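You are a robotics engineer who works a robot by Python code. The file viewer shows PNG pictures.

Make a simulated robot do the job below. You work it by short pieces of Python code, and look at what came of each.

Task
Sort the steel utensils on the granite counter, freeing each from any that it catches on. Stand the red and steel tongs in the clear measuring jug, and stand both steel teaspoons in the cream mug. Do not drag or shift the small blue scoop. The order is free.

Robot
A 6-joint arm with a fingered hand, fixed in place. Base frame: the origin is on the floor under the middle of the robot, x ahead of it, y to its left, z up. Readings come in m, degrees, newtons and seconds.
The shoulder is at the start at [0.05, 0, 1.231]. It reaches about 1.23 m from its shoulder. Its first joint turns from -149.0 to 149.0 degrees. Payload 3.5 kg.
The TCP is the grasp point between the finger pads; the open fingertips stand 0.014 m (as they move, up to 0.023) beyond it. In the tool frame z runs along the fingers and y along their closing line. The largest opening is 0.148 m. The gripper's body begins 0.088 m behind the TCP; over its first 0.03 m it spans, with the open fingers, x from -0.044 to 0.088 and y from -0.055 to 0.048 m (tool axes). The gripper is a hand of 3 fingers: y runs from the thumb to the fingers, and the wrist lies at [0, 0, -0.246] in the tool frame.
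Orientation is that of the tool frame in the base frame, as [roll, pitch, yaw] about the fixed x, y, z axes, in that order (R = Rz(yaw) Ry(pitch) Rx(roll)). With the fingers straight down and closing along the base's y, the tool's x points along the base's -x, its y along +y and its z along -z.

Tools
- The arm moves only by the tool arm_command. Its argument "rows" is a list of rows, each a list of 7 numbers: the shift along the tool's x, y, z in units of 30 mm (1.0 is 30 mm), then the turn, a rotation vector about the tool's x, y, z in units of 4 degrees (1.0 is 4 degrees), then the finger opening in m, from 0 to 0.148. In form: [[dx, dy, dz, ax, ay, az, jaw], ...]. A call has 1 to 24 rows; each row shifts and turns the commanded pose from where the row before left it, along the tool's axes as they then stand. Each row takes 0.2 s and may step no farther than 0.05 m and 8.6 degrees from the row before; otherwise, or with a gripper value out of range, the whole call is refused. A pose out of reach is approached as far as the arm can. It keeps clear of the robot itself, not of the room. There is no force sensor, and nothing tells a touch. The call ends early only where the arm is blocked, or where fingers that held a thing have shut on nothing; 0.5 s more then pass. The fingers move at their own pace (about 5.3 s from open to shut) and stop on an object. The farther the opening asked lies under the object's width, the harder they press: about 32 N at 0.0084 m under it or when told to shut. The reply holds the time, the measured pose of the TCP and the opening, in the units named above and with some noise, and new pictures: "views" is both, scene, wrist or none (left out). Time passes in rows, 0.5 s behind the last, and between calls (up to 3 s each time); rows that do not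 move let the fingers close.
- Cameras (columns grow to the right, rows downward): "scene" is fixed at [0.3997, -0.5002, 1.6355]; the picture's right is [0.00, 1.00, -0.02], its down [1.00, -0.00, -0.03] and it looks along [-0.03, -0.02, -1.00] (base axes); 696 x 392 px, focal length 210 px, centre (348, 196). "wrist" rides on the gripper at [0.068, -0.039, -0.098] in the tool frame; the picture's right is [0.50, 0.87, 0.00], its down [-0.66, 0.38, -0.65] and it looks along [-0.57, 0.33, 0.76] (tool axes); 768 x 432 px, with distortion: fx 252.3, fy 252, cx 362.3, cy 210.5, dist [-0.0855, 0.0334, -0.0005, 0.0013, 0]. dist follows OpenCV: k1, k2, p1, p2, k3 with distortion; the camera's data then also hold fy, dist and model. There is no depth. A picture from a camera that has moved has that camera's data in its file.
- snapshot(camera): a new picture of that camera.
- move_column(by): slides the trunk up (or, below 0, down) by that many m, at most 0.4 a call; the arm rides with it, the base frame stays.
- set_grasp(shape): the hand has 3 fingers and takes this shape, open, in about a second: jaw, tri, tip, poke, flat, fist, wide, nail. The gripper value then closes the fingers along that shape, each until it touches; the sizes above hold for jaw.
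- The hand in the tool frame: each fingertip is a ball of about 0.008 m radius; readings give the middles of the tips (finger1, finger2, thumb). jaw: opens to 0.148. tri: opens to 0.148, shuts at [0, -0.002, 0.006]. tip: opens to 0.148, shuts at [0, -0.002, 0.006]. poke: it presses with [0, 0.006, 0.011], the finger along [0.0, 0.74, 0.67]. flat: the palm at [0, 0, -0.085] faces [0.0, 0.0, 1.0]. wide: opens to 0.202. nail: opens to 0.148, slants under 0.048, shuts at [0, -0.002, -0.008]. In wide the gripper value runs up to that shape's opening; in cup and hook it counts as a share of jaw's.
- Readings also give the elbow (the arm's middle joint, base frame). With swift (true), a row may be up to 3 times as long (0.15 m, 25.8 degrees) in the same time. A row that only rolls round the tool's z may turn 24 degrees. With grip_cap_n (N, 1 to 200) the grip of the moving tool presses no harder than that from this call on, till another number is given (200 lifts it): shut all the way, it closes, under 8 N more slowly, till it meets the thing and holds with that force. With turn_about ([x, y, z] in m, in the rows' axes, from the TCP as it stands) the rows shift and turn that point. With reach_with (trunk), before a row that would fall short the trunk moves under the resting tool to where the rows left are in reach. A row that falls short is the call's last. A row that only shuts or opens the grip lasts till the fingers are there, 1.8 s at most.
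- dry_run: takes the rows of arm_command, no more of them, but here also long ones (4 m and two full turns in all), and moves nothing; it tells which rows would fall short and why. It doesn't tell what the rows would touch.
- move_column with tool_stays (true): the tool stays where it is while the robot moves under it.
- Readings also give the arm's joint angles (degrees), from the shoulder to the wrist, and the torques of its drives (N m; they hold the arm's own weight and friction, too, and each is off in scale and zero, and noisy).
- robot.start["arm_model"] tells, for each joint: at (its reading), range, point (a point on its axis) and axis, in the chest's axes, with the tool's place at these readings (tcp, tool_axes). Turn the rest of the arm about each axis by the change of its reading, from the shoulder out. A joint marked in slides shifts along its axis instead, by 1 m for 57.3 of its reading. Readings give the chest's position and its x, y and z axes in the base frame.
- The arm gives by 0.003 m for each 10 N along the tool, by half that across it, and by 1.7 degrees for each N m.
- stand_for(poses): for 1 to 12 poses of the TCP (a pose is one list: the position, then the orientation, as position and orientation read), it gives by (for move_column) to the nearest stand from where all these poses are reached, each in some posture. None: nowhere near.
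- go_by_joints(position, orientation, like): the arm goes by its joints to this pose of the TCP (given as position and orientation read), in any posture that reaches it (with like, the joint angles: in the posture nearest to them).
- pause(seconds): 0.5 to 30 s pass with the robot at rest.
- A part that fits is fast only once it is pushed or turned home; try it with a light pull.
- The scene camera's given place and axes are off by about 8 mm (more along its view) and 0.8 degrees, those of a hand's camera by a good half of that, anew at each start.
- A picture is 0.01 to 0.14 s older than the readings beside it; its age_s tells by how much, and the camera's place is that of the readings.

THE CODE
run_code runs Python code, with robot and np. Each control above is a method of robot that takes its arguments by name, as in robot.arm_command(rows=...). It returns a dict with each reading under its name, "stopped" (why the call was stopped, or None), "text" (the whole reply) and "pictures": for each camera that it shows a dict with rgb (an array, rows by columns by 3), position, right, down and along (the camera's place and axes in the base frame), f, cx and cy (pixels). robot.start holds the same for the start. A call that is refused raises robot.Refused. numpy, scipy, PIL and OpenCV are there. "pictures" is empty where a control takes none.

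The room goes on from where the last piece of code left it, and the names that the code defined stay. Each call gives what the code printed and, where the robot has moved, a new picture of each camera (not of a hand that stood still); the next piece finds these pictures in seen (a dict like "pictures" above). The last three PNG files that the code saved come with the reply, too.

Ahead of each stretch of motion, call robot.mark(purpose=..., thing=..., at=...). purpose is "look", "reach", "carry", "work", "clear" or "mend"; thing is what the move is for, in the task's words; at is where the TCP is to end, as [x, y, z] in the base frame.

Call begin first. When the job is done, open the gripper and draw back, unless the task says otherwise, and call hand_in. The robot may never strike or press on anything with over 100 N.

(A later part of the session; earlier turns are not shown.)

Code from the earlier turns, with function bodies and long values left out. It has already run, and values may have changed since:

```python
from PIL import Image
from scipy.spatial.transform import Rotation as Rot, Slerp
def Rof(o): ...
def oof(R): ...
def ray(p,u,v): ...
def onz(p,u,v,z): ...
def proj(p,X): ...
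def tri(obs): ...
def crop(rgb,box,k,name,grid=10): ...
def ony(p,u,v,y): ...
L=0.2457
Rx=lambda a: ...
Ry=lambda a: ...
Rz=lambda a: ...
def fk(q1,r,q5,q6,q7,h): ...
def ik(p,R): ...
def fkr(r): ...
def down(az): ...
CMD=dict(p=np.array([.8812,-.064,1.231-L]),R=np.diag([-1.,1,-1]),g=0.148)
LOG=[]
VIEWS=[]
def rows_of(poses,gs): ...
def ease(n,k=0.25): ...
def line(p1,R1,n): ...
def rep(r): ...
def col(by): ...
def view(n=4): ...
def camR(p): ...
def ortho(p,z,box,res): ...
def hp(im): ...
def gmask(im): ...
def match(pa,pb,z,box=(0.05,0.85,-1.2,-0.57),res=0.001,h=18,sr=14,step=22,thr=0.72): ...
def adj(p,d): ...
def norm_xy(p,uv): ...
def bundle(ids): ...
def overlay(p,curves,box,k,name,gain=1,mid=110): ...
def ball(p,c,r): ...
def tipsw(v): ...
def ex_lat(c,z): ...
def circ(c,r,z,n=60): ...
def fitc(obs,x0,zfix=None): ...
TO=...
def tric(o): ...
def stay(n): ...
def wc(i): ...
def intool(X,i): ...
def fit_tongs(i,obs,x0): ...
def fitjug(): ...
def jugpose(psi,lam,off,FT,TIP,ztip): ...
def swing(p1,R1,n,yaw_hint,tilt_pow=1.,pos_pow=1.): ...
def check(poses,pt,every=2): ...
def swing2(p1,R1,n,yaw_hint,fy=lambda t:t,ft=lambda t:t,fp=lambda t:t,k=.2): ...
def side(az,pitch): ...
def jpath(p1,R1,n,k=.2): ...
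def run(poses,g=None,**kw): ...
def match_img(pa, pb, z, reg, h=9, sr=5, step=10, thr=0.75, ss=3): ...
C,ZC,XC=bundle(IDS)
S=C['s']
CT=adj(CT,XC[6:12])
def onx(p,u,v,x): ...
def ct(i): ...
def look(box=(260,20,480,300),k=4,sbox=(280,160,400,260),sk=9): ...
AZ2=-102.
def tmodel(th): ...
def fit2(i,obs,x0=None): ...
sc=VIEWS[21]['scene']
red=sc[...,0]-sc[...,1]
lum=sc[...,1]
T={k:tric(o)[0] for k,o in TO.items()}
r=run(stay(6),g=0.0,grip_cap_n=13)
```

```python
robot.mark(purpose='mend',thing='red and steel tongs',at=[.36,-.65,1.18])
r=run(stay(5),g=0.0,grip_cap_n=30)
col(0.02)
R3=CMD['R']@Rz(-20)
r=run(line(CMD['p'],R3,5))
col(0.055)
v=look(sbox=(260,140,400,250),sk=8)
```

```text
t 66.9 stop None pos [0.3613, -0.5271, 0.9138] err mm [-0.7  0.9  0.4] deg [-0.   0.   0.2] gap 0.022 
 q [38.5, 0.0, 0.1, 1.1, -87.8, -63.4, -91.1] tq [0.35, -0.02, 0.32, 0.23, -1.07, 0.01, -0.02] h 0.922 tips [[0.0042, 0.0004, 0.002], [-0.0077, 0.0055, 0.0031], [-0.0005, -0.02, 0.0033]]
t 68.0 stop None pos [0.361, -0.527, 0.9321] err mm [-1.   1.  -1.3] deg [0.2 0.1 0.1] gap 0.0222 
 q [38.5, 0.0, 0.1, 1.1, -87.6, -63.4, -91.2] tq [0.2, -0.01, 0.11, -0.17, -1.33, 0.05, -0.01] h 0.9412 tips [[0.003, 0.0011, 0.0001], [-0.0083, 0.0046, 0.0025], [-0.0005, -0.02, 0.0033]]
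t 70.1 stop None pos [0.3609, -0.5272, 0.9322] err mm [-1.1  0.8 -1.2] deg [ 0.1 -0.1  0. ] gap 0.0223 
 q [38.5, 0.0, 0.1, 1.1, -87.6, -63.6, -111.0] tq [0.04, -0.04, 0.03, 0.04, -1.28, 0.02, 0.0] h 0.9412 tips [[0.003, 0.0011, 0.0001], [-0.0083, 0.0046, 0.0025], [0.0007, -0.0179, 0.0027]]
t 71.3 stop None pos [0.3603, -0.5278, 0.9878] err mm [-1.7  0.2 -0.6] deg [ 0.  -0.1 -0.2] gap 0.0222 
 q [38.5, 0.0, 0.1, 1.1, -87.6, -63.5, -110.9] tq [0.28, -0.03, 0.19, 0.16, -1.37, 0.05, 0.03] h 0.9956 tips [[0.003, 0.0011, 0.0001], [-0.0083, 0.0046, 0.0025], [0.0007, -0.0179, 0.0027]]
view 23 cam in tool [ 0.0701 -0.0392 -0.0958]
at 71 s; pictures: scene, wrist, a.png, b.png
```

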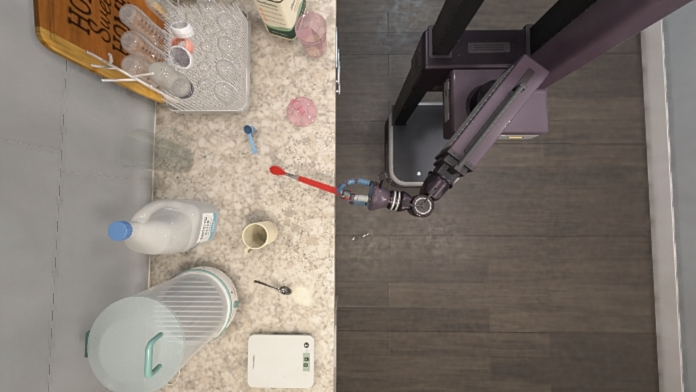

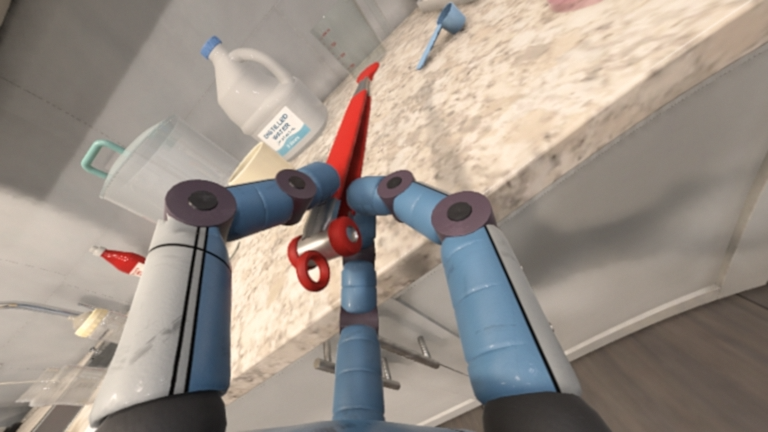

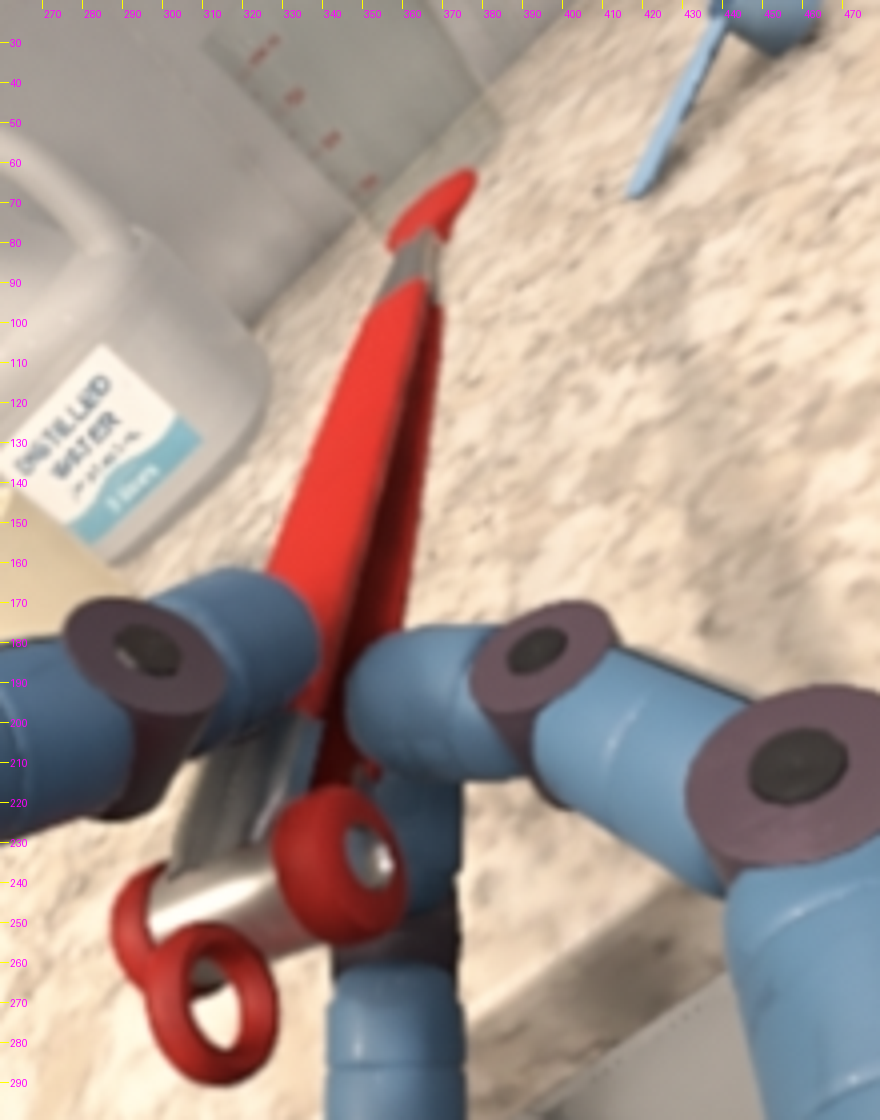

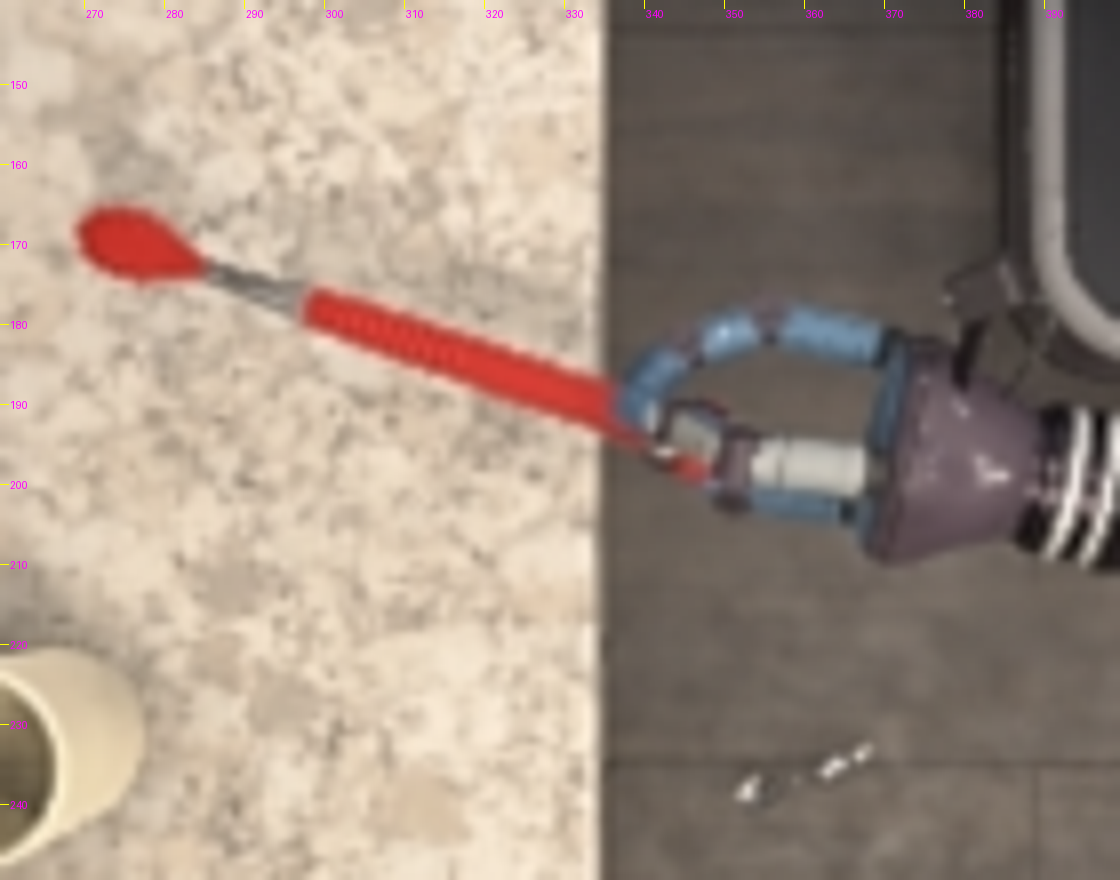

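```python
x21=fit2(21,[('rivet','w',361.5,226.5),('ring','w',326.5,268),('far','w',310,252.5),('lb','w',346.5,82.5),('ub','w',345.5,81),('upe','w',342,98),('ub','s',281.5,178.7),('far','s',346.3,197)])
x22=fit2(22,[('rivet','w',363.5,224),('ring','w',334.5,268),('far','w',316,252.5),('lb','w',347,83),('ub','w',328,61),('lpe','w',348,106),('upe','w',326,82.5),('ub','s',280,175.5),('lb','s',281.5,178.5),('far','s',346.3,196.7)])
x23=fit2(23,[('rivet','w',352,233.5),('ring','w',312.5,270),('far','w',301,252),('lb','w',368,73),('ub','w',367.5,71.5),('upe','w',359,92),('ub','s',276.5,170),('far','s',345.7,198)])
```

```text
21 res [-3.2  0.7  3.6  1.4 -0.8 -3.1  0.6  0.2 -0.3 -1.3 -0.4  1.9  2.2 -0.1
  1.1 -0.6] 
 hinge [-0.0074 -0.0076 -0.022 ] rot [ 2.3  0.7 27.7] open 0.4
 tips in tongs frame mm [[14.4, 3.8, 24.2], [5.3, 12.1, 24.8], [1.5, -13.1, 24.8]]
22 res [-2.6  0.8  1.9  0.1  0.7 -2.1  0.3  0.3 -0.4 -1.4 -1.5  0.3  0.8  1.6
  2.1 -1.1  2.1  0.8  0.9 -0.1] 
 hinge [-0.008  -0.005  -0.0201] rot [ 2.8  0.6 21.3] open 7.4
 tips in tongs frame mm [[16.8, 4.3, 23.7], [3.5, 12.9, 23.1], [2.2, -16.7, 25.0]]
23 res [-3.3  0.4  3.4  2.3 -0.3 -3.8  0.1  0.5 -0.8 -0.7 -0.3  1.1  3.1 -0.9
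  0.1 -0.8] 
 hinge [-0.0109 -0.0103 -0.0217] rot [-0.5  7.6 30.1] open 0.3
 tips in tongs frame mm [[14.7, 3.5, 23.9], [6.5, 12.2, 25.0], [3.0, -11.7, 25.4]]
at 71 s; pictures: none, as the robot has not moved
```

```python
TIPT=x23[:3]+Rot.from_rotvec(x23[3:6]).as_matrix()@[0,.004,.261];print(TIPT,np.linalg.norm(TIPT+[0,0,L]))
col(0.40)
R4=side(AZ2,72)@Rz(-20)
P4=np.array([.36,-.68,0])-R4@TIPT
path=line(P4,R4,18);check(path,TIPT,3)
r=run(path)
v=look(sbox=(200,100,440,280),sk=5)
```

```text
[0.0197 0.0042 0.2371] 0.4832042221733799
t 76.6 stop None pos [0.3615, -0.5279, 1.3874] err mm [-0.5  0.1 -1. ] deg [-0.  -0.1 -0. ] gap 0.022 
 q [38.5, 0.0, 0.1, 1.1, -87.8, -63.5, -111.0] tq [-0.07, -0.04, 0.11, 0.26, -1.31, 0.02, 0.01] h 1.3964 tips [[0.0021, 0.0022, 0.0022], [-0.0083, 0.0046, 0.0025], [0.0007, -0.0179, 0.0027]]
max step 0.025210314619739518 5.16393442622952
[ 0.362 -0.545  1.366] [ 0.294 -0.771  1.34 ] [  40.15    0.47  -81.89  -62.09 -113.82    1.4 ]
[ 0.365 -0.58   1.307] [ 0.299 -0.793  1.223] [  44.55    0.51  -64.94  -59.96 -123.17    1.4 ]
[ 0.371 -0.604  1.249] [ 0.312 -0.786  1.109] [  48.67    0.55  -46.79  -61.51 -134.14    1.4 ]
[ 0.381 -0.613  1.202] [ 0.331 -0.752  1.016] [  52.22    0.59  -30.37  -66.85 -143.86    1.4 ]
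[ 0.391 -0.612  1.171] [ 0.352 -0.701  0.954] [  55.08    0.63  -17.36  -74.42 -150.68    1.4 ]
[ 0.395 -0.61   1.163] [ 0.36  -0.68   0.939] [  56.01    0.65  -13.15  -77.6  -152.58    1.4 ]
every row is in reach
fingertips at the last pose, as now bent (base frame): [[0.391, -0.609, 1.16], [0.401, -0.605, 1.157], [0.397, -0.628, 1.165]]
t 81.8 stop None pos [0.3957, -0.6092, 1.1634] err mm [0.4 0.7 0.1] deg [-0.1  0.1  0. ] gap 0.0224 
 q [56.0, 0.0, 5.4, 6.3, -13.4, -77.6, -152.5] tq [0.06, -0.05, 0.33, 0.02, -0.36, 0.32, 0.0] h 1.3972 tips [[0.0021, 0.0022, 0.0022], [-0.0083, 0.0046, 0.0025], [-0.0005, -0.0182, 0.0018]]
view 24 cam in tool [ 0.0686 -0.0408 -0.098 ]
at 82 s; pictures: scene, wrist, a.png, b.png
```

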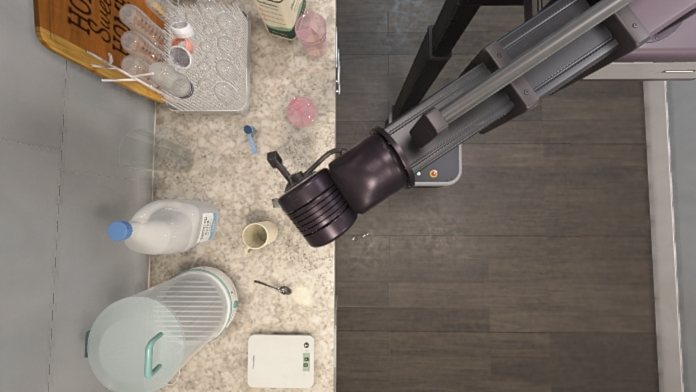

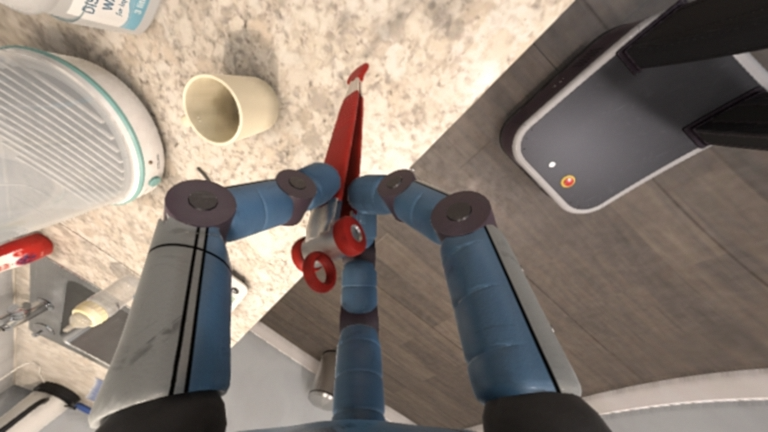

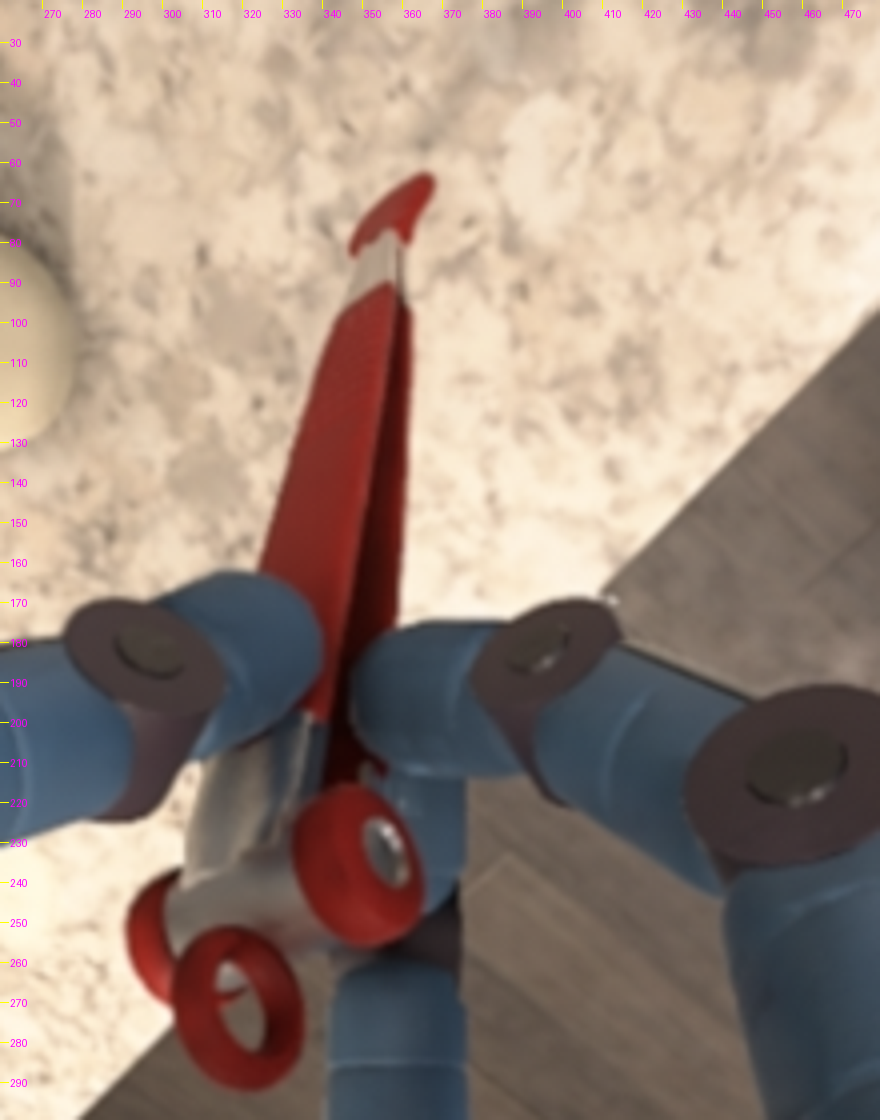

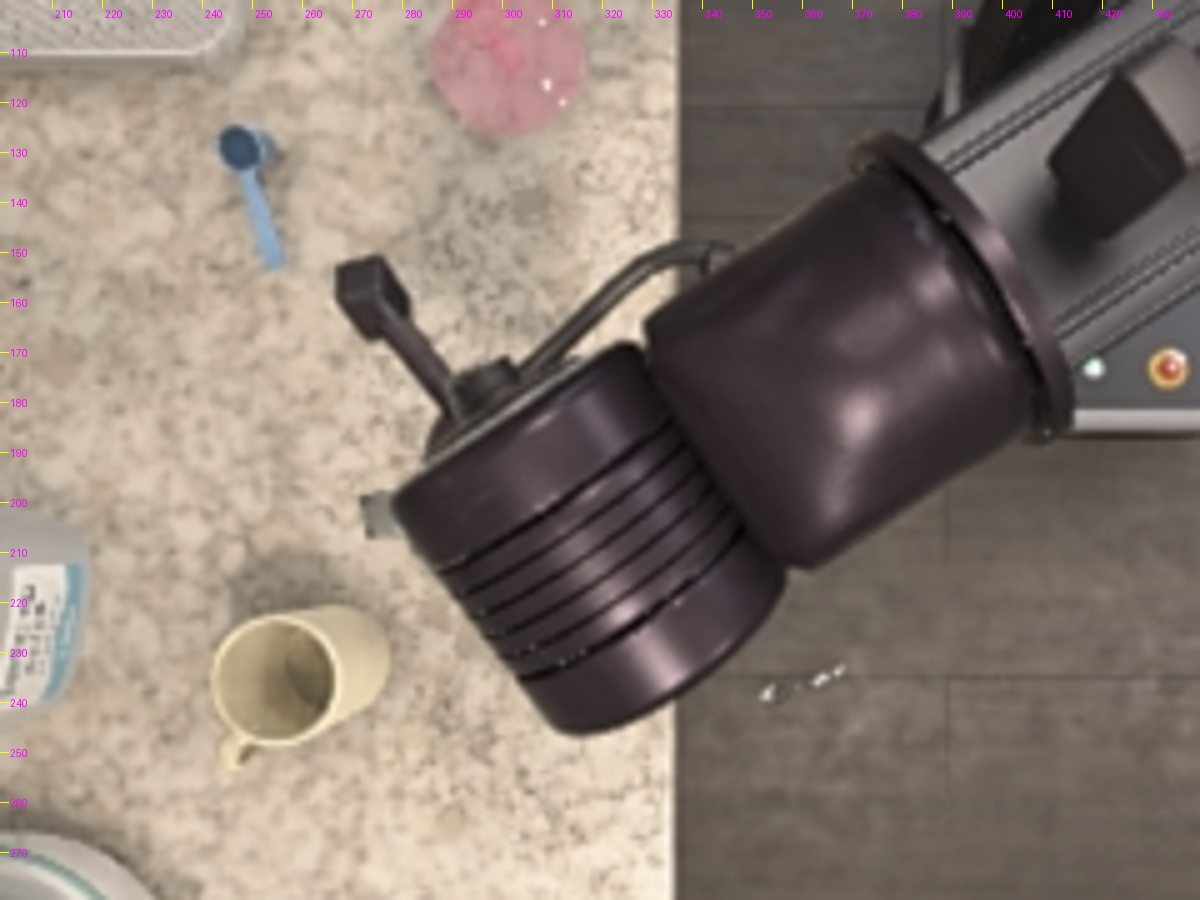

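```python
x24=fit2(24,[('rivet','w',356,232),('ring','w',319,271.5),('far','w',305,254),('lb','w',358,74),('ub','w',357,73),('upe','w',351.5,93)],x23)
FB,FH=onz(S,351.5,239.5,.008),onz(S,369,233,.003);SAZ=np.degrees(np.arctan2(*(FH-FB)[[1,0]]));print(FB,FH,SAZ,np.linalg.norm(FH-FB))
TIPT=np.array([.010,-.008,.240])
def hang(az_pin,roll,tip,frac=.5):
    # tool pose with the line wrist->tips about vertical and the pin along az_pin
    d=tip+[0,0,L];d/=np.linalg.norm(d);x=Rz(roll)[:,0];x=x-d*(x@d);x/=np.linalg.norm(x)
    return down(az_pin)@np.stack([x,np.cross(d,x),d],1).T
R5=hang(SAZ,26,TIPT);G=FB+(FH-FB)*.36;P5=G-R5@TIPT
path=swing2(P5,R5,18,-50,ft=lambda t:t**3);check(path,TIPT,2)
robot.mark(purpose='mend',thing='steel teaspoon',at=[round(P5[0],3),round(P5[1],3),.24])
```

```text
24 res [-2.2 -0.6  3.1  2.9 -1.2 -3.   0.4  0.4  0.2 -0.5 -0.3  0.6] 
 hinge [-0.0062 -0.0101 -0.0256] rot [ 1.   4.5 27.4] open 0.1
 tips in tongs frame mm [[11.1, 8.1, 28.4], [2.9, 15.0, 27.9], [-0.6, -8.8, 27.7]]
[ 0.6826 -0.4934  0.008 ] [ 0.6326 -0.3582  0.003 ] 110.30072894256757 0.14420394406177964
max step 0.030611783634081655 4.599776519447617
[ 0.402 -0.606  1.163] [ 0.376 -0.686  0.938] [  55.13    0.65  -13.75  -78.27 -149.73    1.4 ]
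[ 0.424 -0.593  1.163] [ 0.389 -0.67   0.938] [  52.51    0.66  -15.25  -80.46 -141.3     1.4 ]
[ 0.452 -0.575  1.163] [ 0.408 -0.646  0.937] [  49.47    0.67  -16.26  -83.4  -131.45    1.4 ]
[ 0.481 -0.554  1.161] [ 0.432 -0.615  0.934] [  46.55    0.68  -16.09  -86.47 -121.83    1.4 ]
[ 0.515 -0.53   1.159] [ 0.464 -0.579  0.929] [  43.76    0.7   -14.42  -89.26 -112.28    1.4 ]
[ 0.556 -0.504  1.156] [ 0.509 -0.537  0.923] [  41.09    0.72  -11.11  -91.16 -102.66    1.4 ]
[ 0.604 -0.476  1.153] [ 0.571 -0.493  0.915] [ 38.55   0.74  -6.18 -91.4  -92.92   1.4 ]
[ 0.653 -0.453  1.151] [ 0.639 -0.456  0.911] [ 36.54   0.75  -1.07 -89.73 -84.84   1.4 ]
[ 0.671 -0.445  1.151] [ 0.665 -0.445  0.911] [ 35.89   0.76   0.77 -88.7  -82.21   1.4 ]
every row is in reach
fingertips at the last pose, as now bent (base frame): [[0.669, -0.441, 1.148], [0.679, -0.447, 1.147], [0.657, -0.458, 1.147]]
at 82 s; pictures: scene, wrist
```

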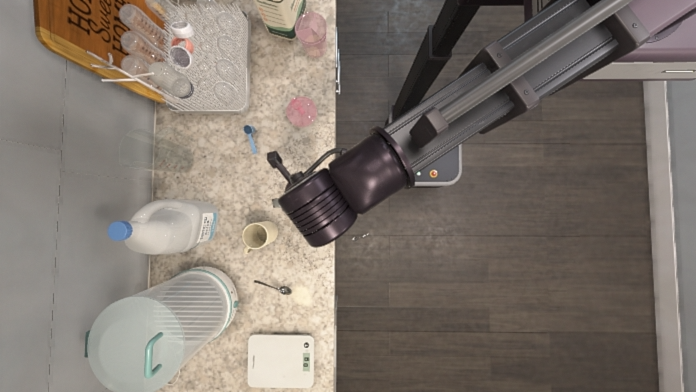

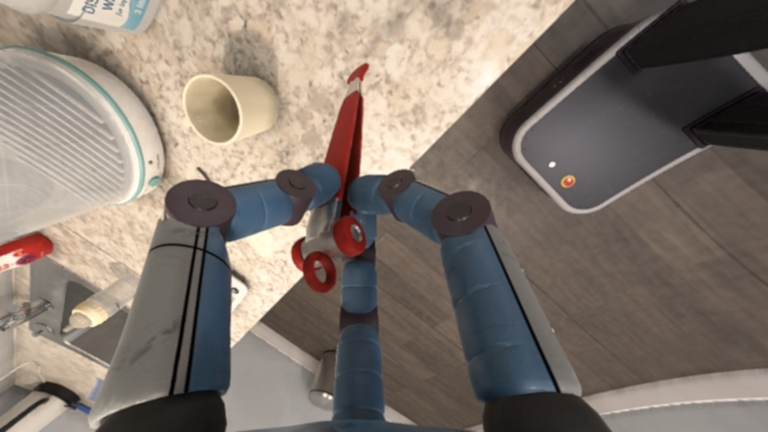

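```python
r=run(path,grip_cap_n=14)
col(-0.40)
v=view();C[len(VIEWS)-1]=wc(len(VIEWS)-1);crop(v['rgb'],(260,0,480,300),4,'c.png',10)
col(-0.40)
v=look(box=(260,0,480,300),sbox=(320,200,420,290),sk=10)
```

```text
t 86.0 stop None pos [0.6697, -0.4463, 1.1516] err mm [-1.3 -1.   0.3] deg [ 0.1  0.  -0.1] gap 0.0223 
 q [35.9, 0.0, 8.7, 9.5, 0.7, -88.8, -82.1] tq [0.29, -0.05, -0.35, -0.06, 0.0, 0.05, -0.04] h 1.3974 tips [[0.0059, 0.002, 0.0024], [-0.0077, 0.0056, 0.0033], [0.0013, -0.0219, 0.0044]]
t 91.2 stop None pos [0.6694, -0.4455, 0.7524] err mm [-1.6 -0.2  1.1] deg [ 0.1  0.  -0.1] gap 0.0224 
 q [35.9, 0.0, 8.7, 9.5, 0.8, -88.8, -82.2] tq [-0.07, -0.01, 0.13, 0.09, -0.01, -0.01, 0.0] h 0.997 tips [[0.0059, 0.002, 0.0024], [-0.0077, 0.0056, 0.0033], [0.0013, -0.0219, 0.0044]]
view 25 cam in tool [ 0.0669 -0.0405 -0.0994]
t 96.1 stop None pos [0.6705, -0.4455, 0.3526] err mm [-0.5 -0.2  1.3] deg [ 0.1  0.  -0.1] gap 0.022 
 q [35.9, 0.0, 8.7, 9.5, 0.7, -88.8, -82.2] tq [-0.29, -0.02, 0.0, 0.02, -0.04, 0.01, 0.0] h 0.597 tips [[0.0059, 0.002, 0.0024], [-0.0077, 0.0056, 0.0033], [0.0013, -0.0219, 0.0044]]
view 26 cam in tool [ 0.0673 -0.0406 -0.0983]
at 96 s; pictures: scene, wrist, c.png, a.png, b.png
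```

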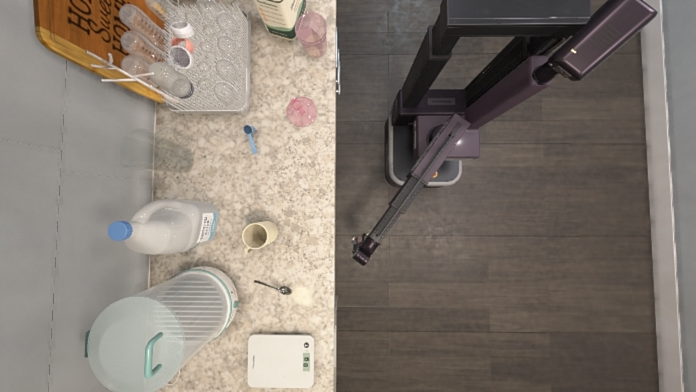

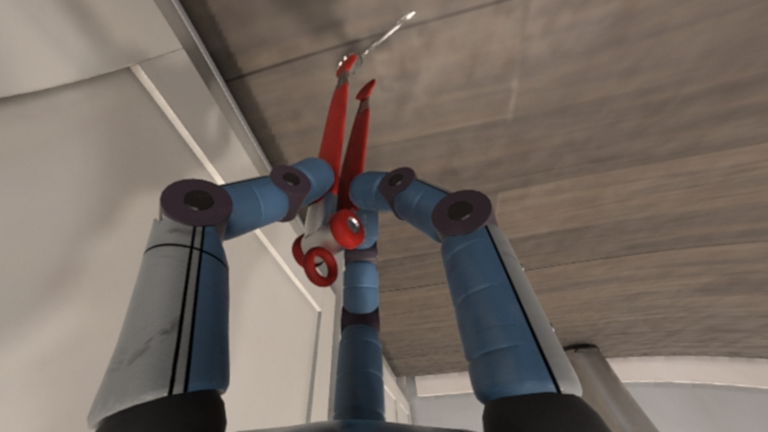

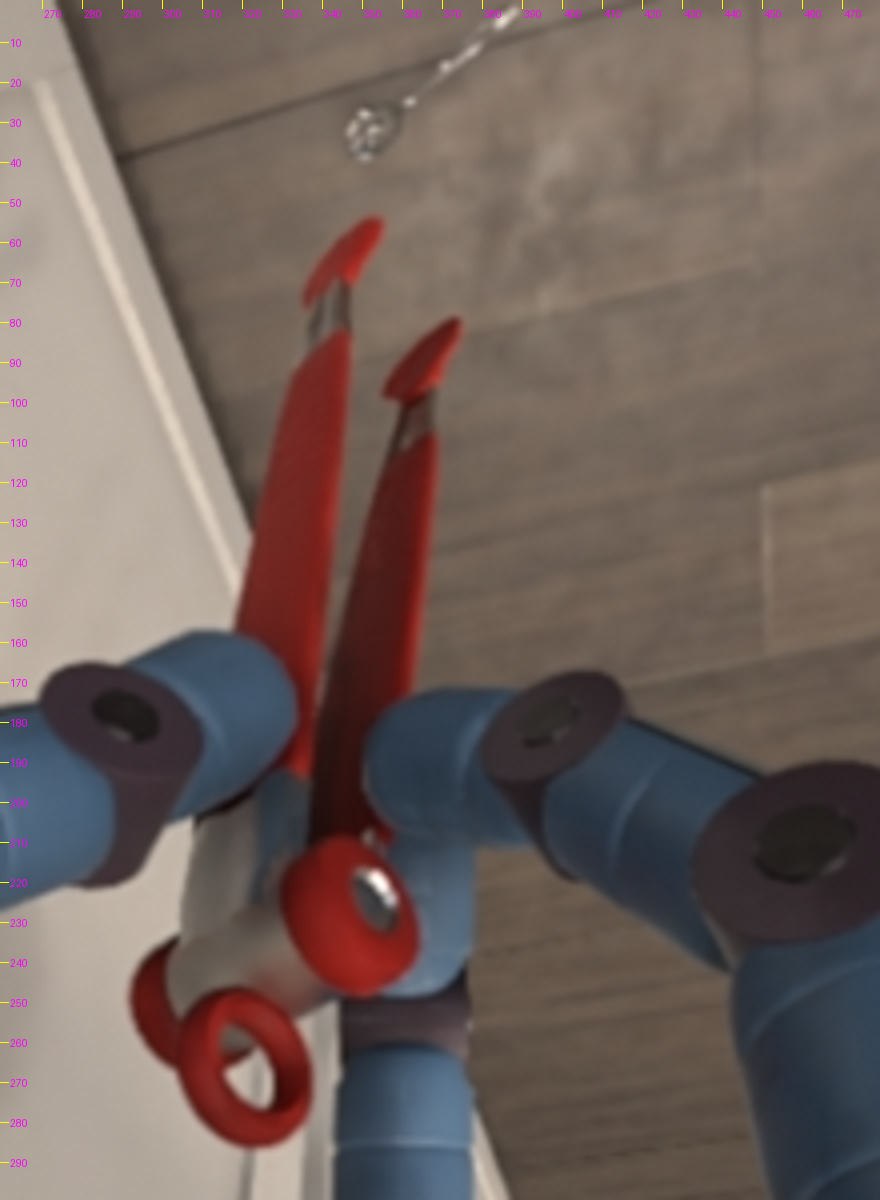

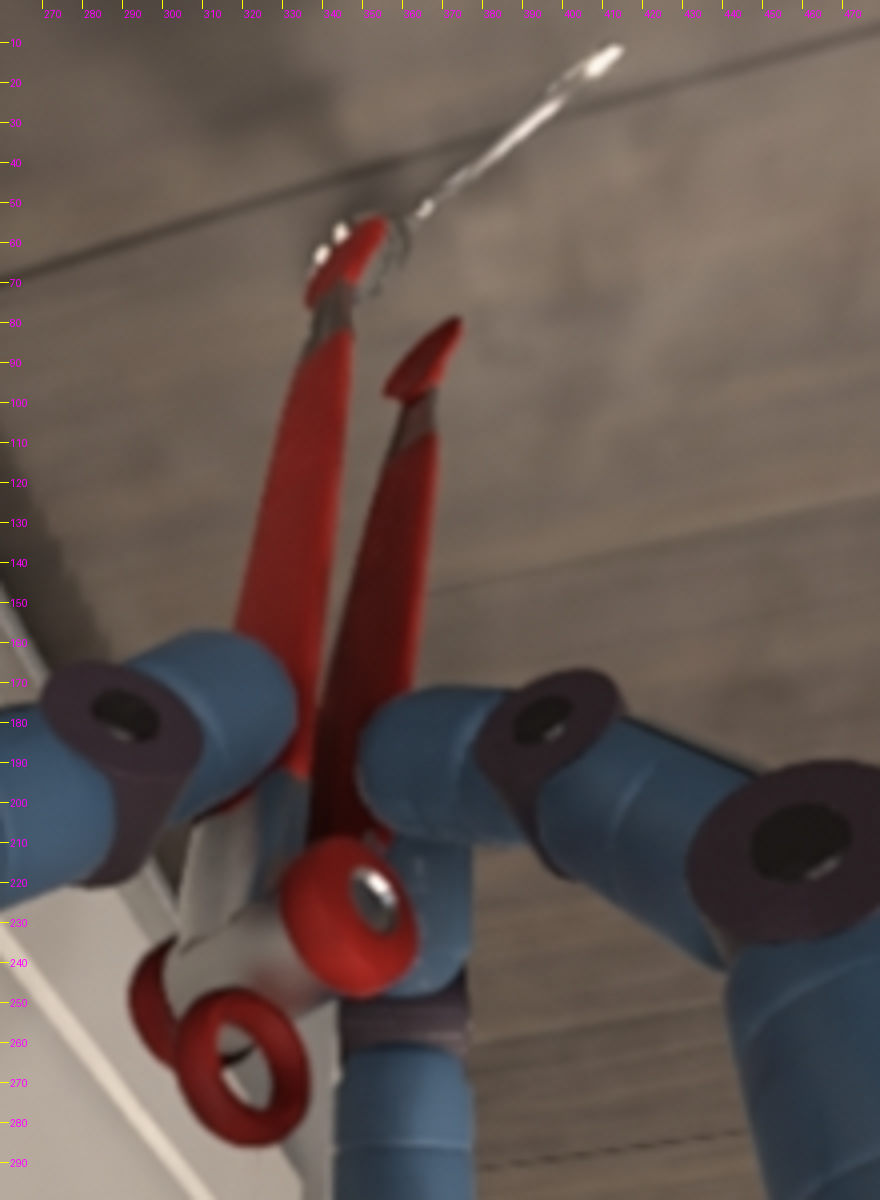

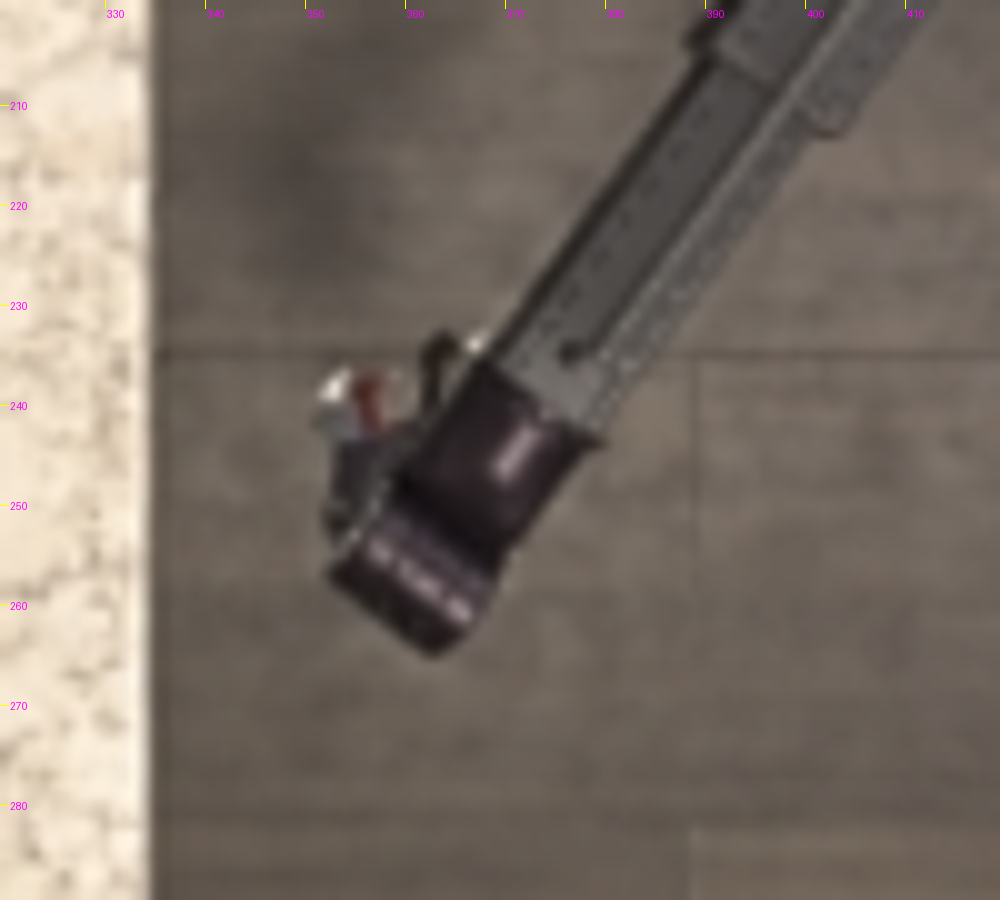

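```python
he=onz(C[26],415.5,11,.004);nk=onz(C[26],366,51.5,.013);bb=onz(C[26],361.5,55,.012);bc=onz(C[26],348.5,64.5,.011);bc25=onz(C[25],352.5,32,.011)
print(he,nk,bb,bc,bc25,onz(C[25],362,24.7,.013),np.degrees(np.arctan2(*(he-nk)[[1,0]])),np.linalg.norm(he-bc))
def blades(ub,lb,zt=.212):
    a,b=onz(CT,*ub,zt),onz(CT,*lb,zt);h=np.array([-.008,-.008,-.021]);k=(.240+.021)/(zt+.021)
    a,b=h+(a-h)*k,h+(b-h)*k;d=b-a
    print('tips',a,b,'mid',(a+b)/2,'sep',np.linalg.norm(d),'roll',np.degrees(np.arctan2(-d[0],d[1])));return a,b
a,b=blades((345.3,64.5),(365,89))
print(CMD['p']+CMD['R']@((a+b)/2))
crop((VIEWS[26]['rgb']-100)*1.8+120,(325,0,425,110),10,'a.png',10)
crop((VIEWS[25]['rgb']-100)*1.8+120,(335,0,395,50),16,'b.png',10)
```

```text
[ 0.6357 -0.3555  0.004 ] [ 0.6671 -0.4345  0.013 ] [ 0.6702 -0.4422  0.012 ] [ 0.6783 -0.4648  0.011 ] [ 0.6782 -0.4657  0.011 ] [ 0.6678 -0.4361  0.013 ] 111.69178842042868 0.11748776250708579
tips [ 0.0123 -0.0238  0.24  ] [-0.0005  0.0115  0.24  ] mid [ 0.0059 -0.0061  0.24  ] sep 0.03753677679256397 roll 19.9730652393393
[ 0.6688 -0.4462  0.1112]
at 96 s; pictures: a.png, b.png
```

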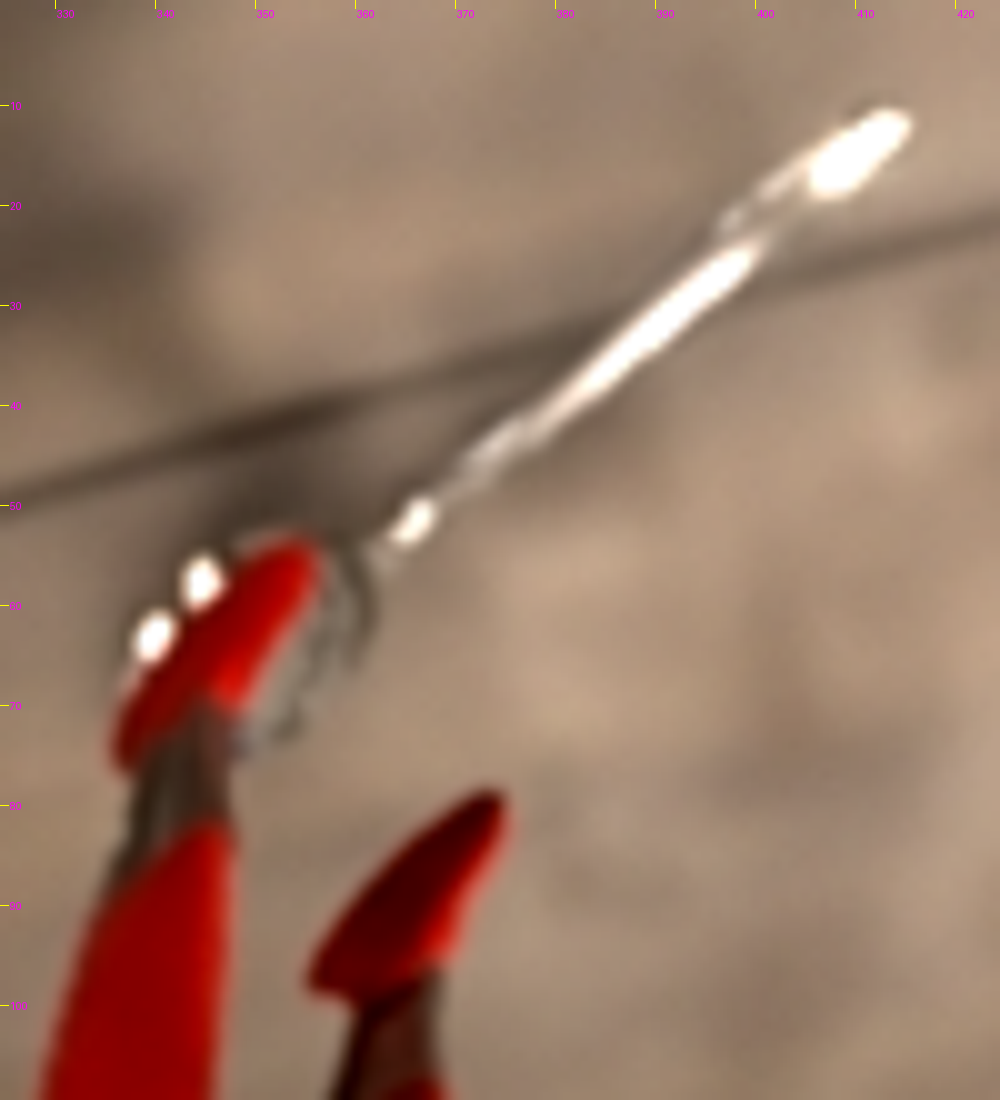

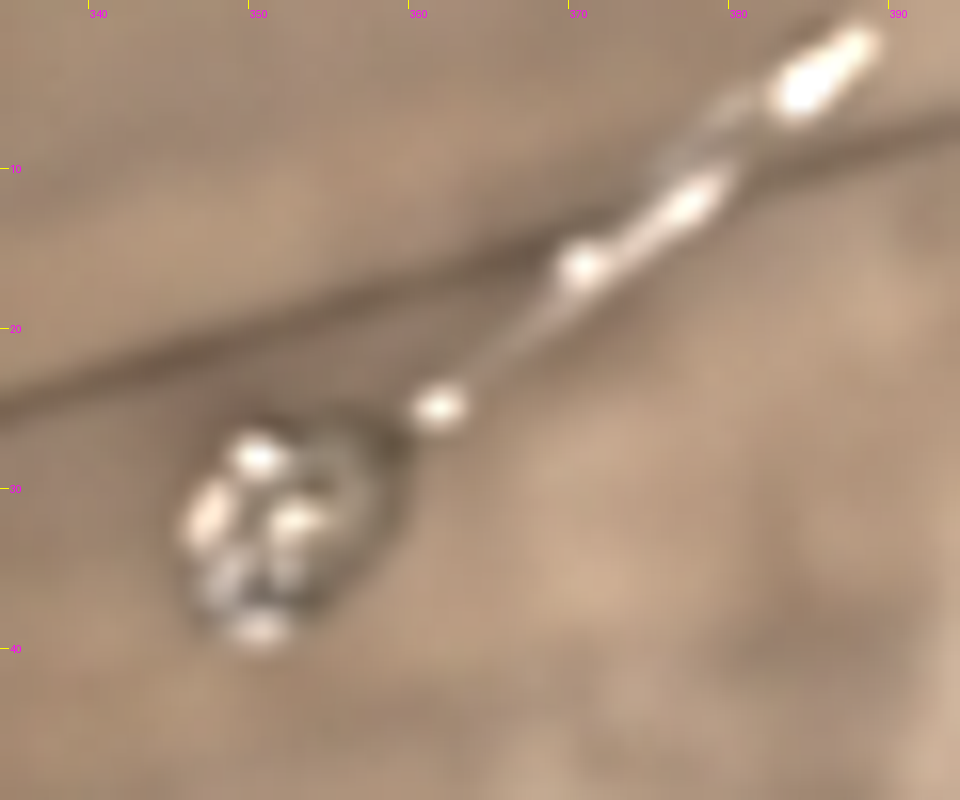

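```python
MID=(a+b)/2;G=np.array([.677,-.462,0])
R5=hang(111.5,22,MID);P5=G-R5@MID
r=run(line(P5,R5,5),grip_cap_n=10.5)
col(-0.083)
v=look(box=(260,0,480,300),sbox=None)
crop((v['rgb']-100)*1.8+120,(315,10,440,125),9,'b.png',10)
```

```text
t 97.6 stop None pos [0.6807, -0.461, 0.3523] err mm [-0.6  1.   1. ] deg [-0.1  0.1  0.2] gap 0.0231 
 q [36.3, 0.0, 9.2, 10.1, 0.5, -89.2, -80.0] tq [0.16, -0.02, 0.3, -0.19, -0.04, 0.01, -0.01] h 0.5971 tips [[0.0034, 0.0004, 0.002], [-0.0092, 0.0069, 0.0049], [0.0001, -0.0228, 0.0053]]
t 99.0 stop None pos [0.6802, -0.4609, 0.2675] err mm [-1.1  1.1 -0.8] deg [-0.2  0.   0.1] gap 0.0231 
 q [36.4, 0.0, 9.2, 10.1, 0.5, -89.1, -80.1] tq [0.23, -0.03, -0.28, -0.06, -0.01, 0.02, 0.0] h 0.5137 tips [[0.0034, 0.0004, 0.002], [-0.0092, 0.0069, 0.0049], [0.0001, -0.0228, 0.0053]]
view 27 cam in tool [ 0.0682 -0.0414 -0.0984]
at 99 s; pictures: scene, wrist, a.png, b.png
```

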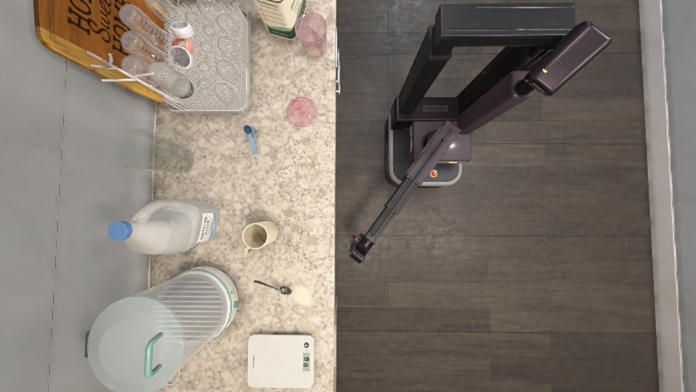

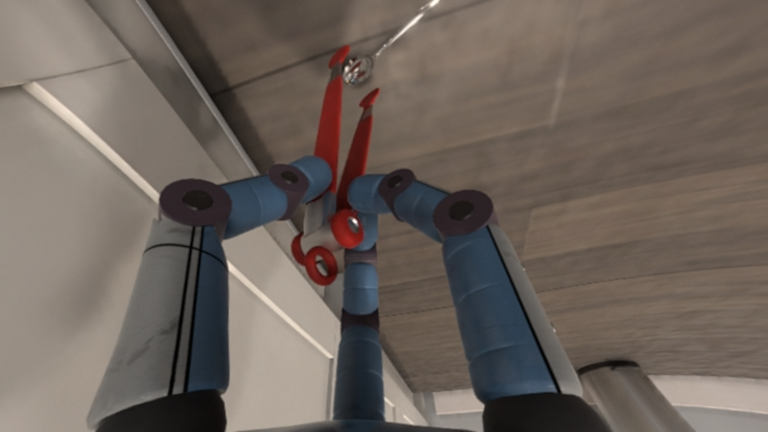

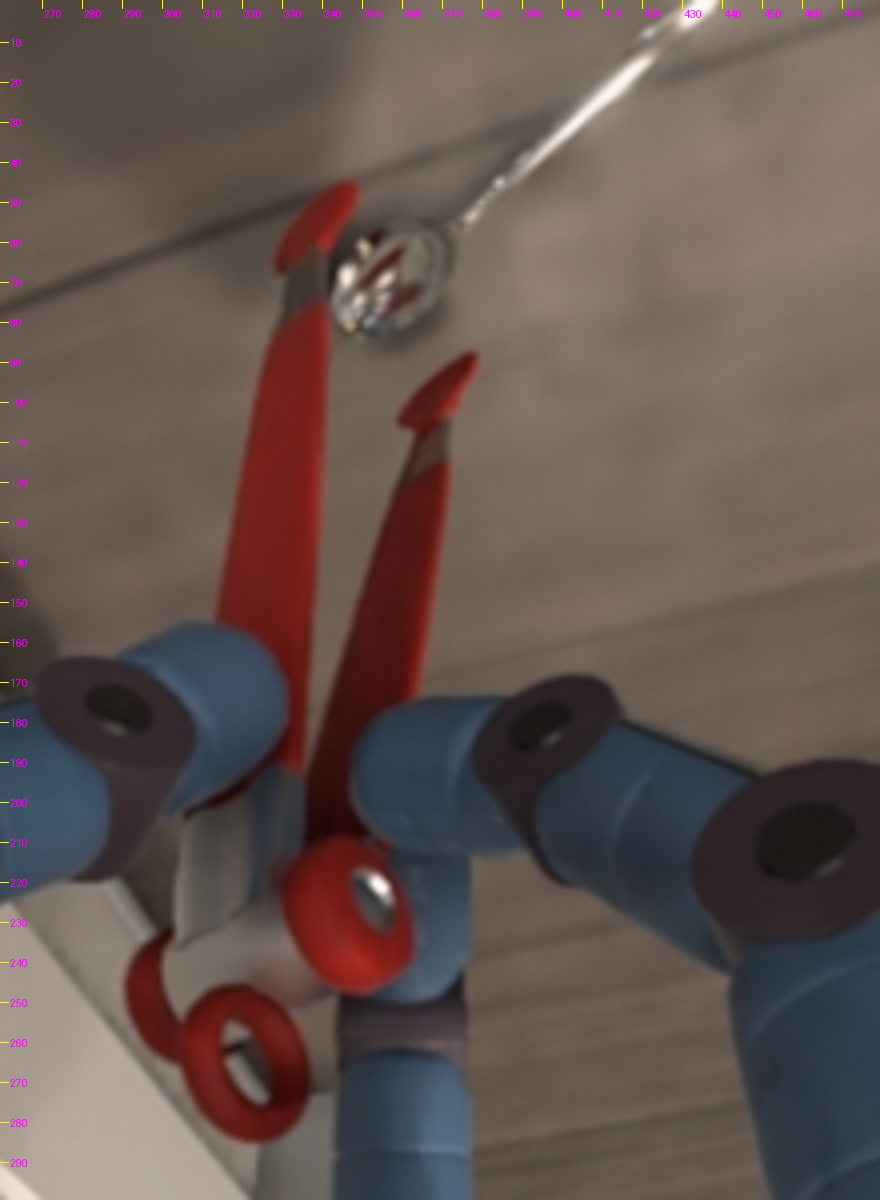

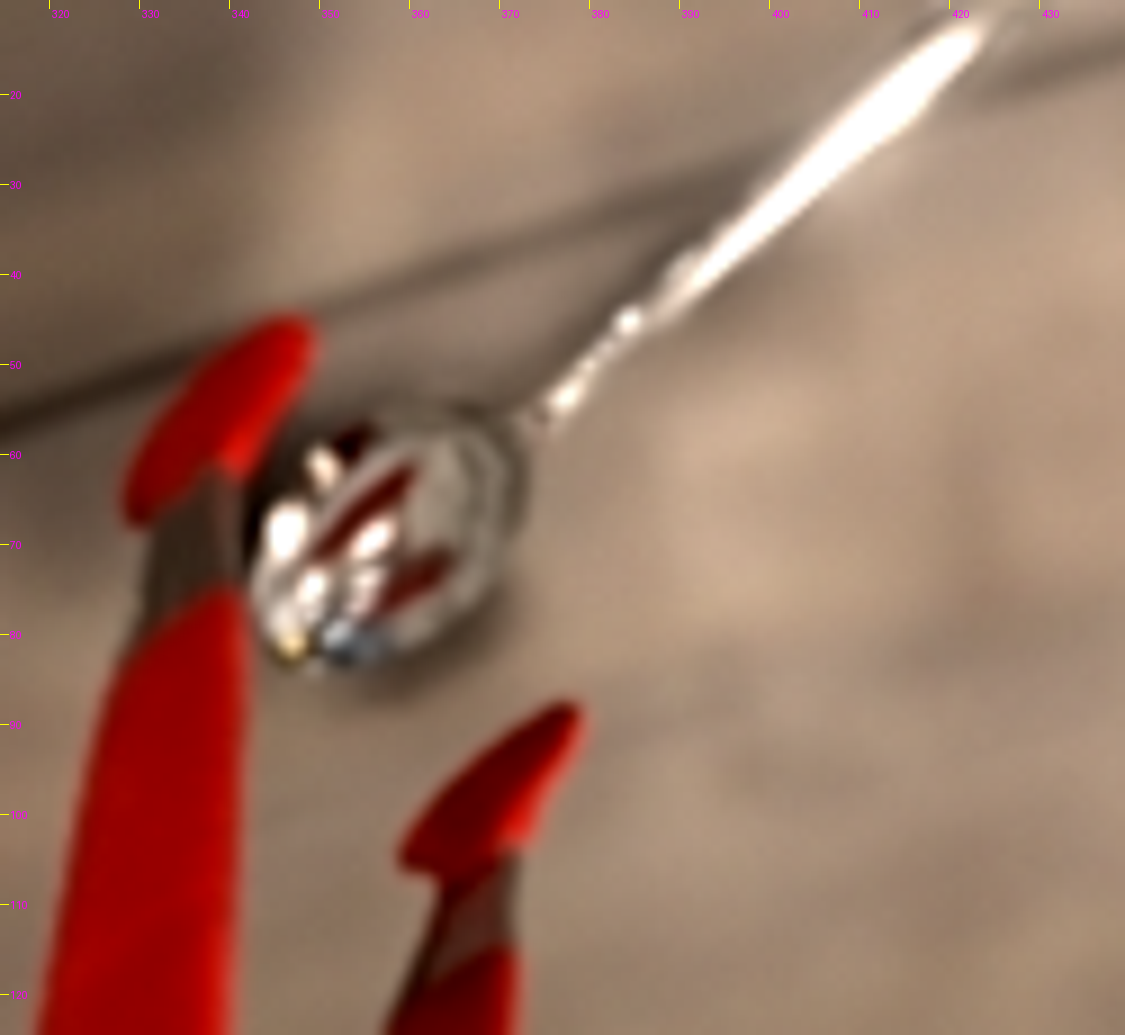

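```python
a,b=blades((339,56),(369,97))
r=VIEWS[27]['r'];Rt=Rof(r['orientation']);pt=np.array(r['position'])
bct=onz(CT,357.5,68.5,pt[2]-.011);print('bowl',pt+Rt@bct,'mid',pt+Rt@((a+b)/2))
off=(Rt@(bct-(a+b)/2))[:2];print(off)
assert np.linalg.norm(off)<.006
col(-0.0255)
v=look(box=(260,0,480,300),sbox=None);crop(v['rgb'],(260,0,480,300),4,'c.png',10)
r=run(stay(8),grip_cap_n=32)
v=look(box=(260,0,480,300),sbox=None)
crop((v['rgb']-100)*1.8+120,(315,10,440,125),9,'b.png',10)
```

```text
tips [ 0.0168 -0.0346  0.24  ] [-0.0065  0.0211  0.24  ] mid [ 0.0052 -0.0068  0.24  ] sep 0.060445808769443346 roll 22.72738736773842
bowl [ 0.6774 -0.4609  0.0109] mid [ 0.6759 -0.4625  0.0274]
[0.0015 0.0016]
t 100.0 stop None pos [0.6798, -0.463, 0.2426] err mm [-1.5 -1.  -0.2] deg [-0.2  0.   0.1] gap 0.0231 
 q [36.4, 0.0, 9.2, 10.1, 0.5, -89.1, -80.1] tq [0.1, -0.03, 0.08, 0.04, -0.02, -0.01, 0.0] h 0.4889 tips [[0.0034, 0.0004, 0.002], [-0.0092, 0.0069, 0.0049], [0.0001, -0.0228, 0.0053]]
view 28 cam in tool [ 0.0679 -0.0417 -0.0985]
t 102.0 stop None pos [0.6798, -0.463, 0.2428] err mm [-1.5 -1.   0. ] deg [-0.2  0.   0.1] gap 0.0224 
 q [36.4, 0.0, 9.2, 10.1, 0.5, -89.1, -80.1] tq [-0.04, 0.0, 0.13, 0.08, -0.03, 0.01, -0.01] h 0.4892 tips [[0.002, -0.0018, -0.0001], [-0.0091, 0.0071, 0.0036], [-0.0003, -0.0189, 0.0032]]
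view 29 cam in tool [ 0.0679 -0.0417 -0.0988]
at 102 s; pictures: scene, wrist, c.png, a.png, b.png
```

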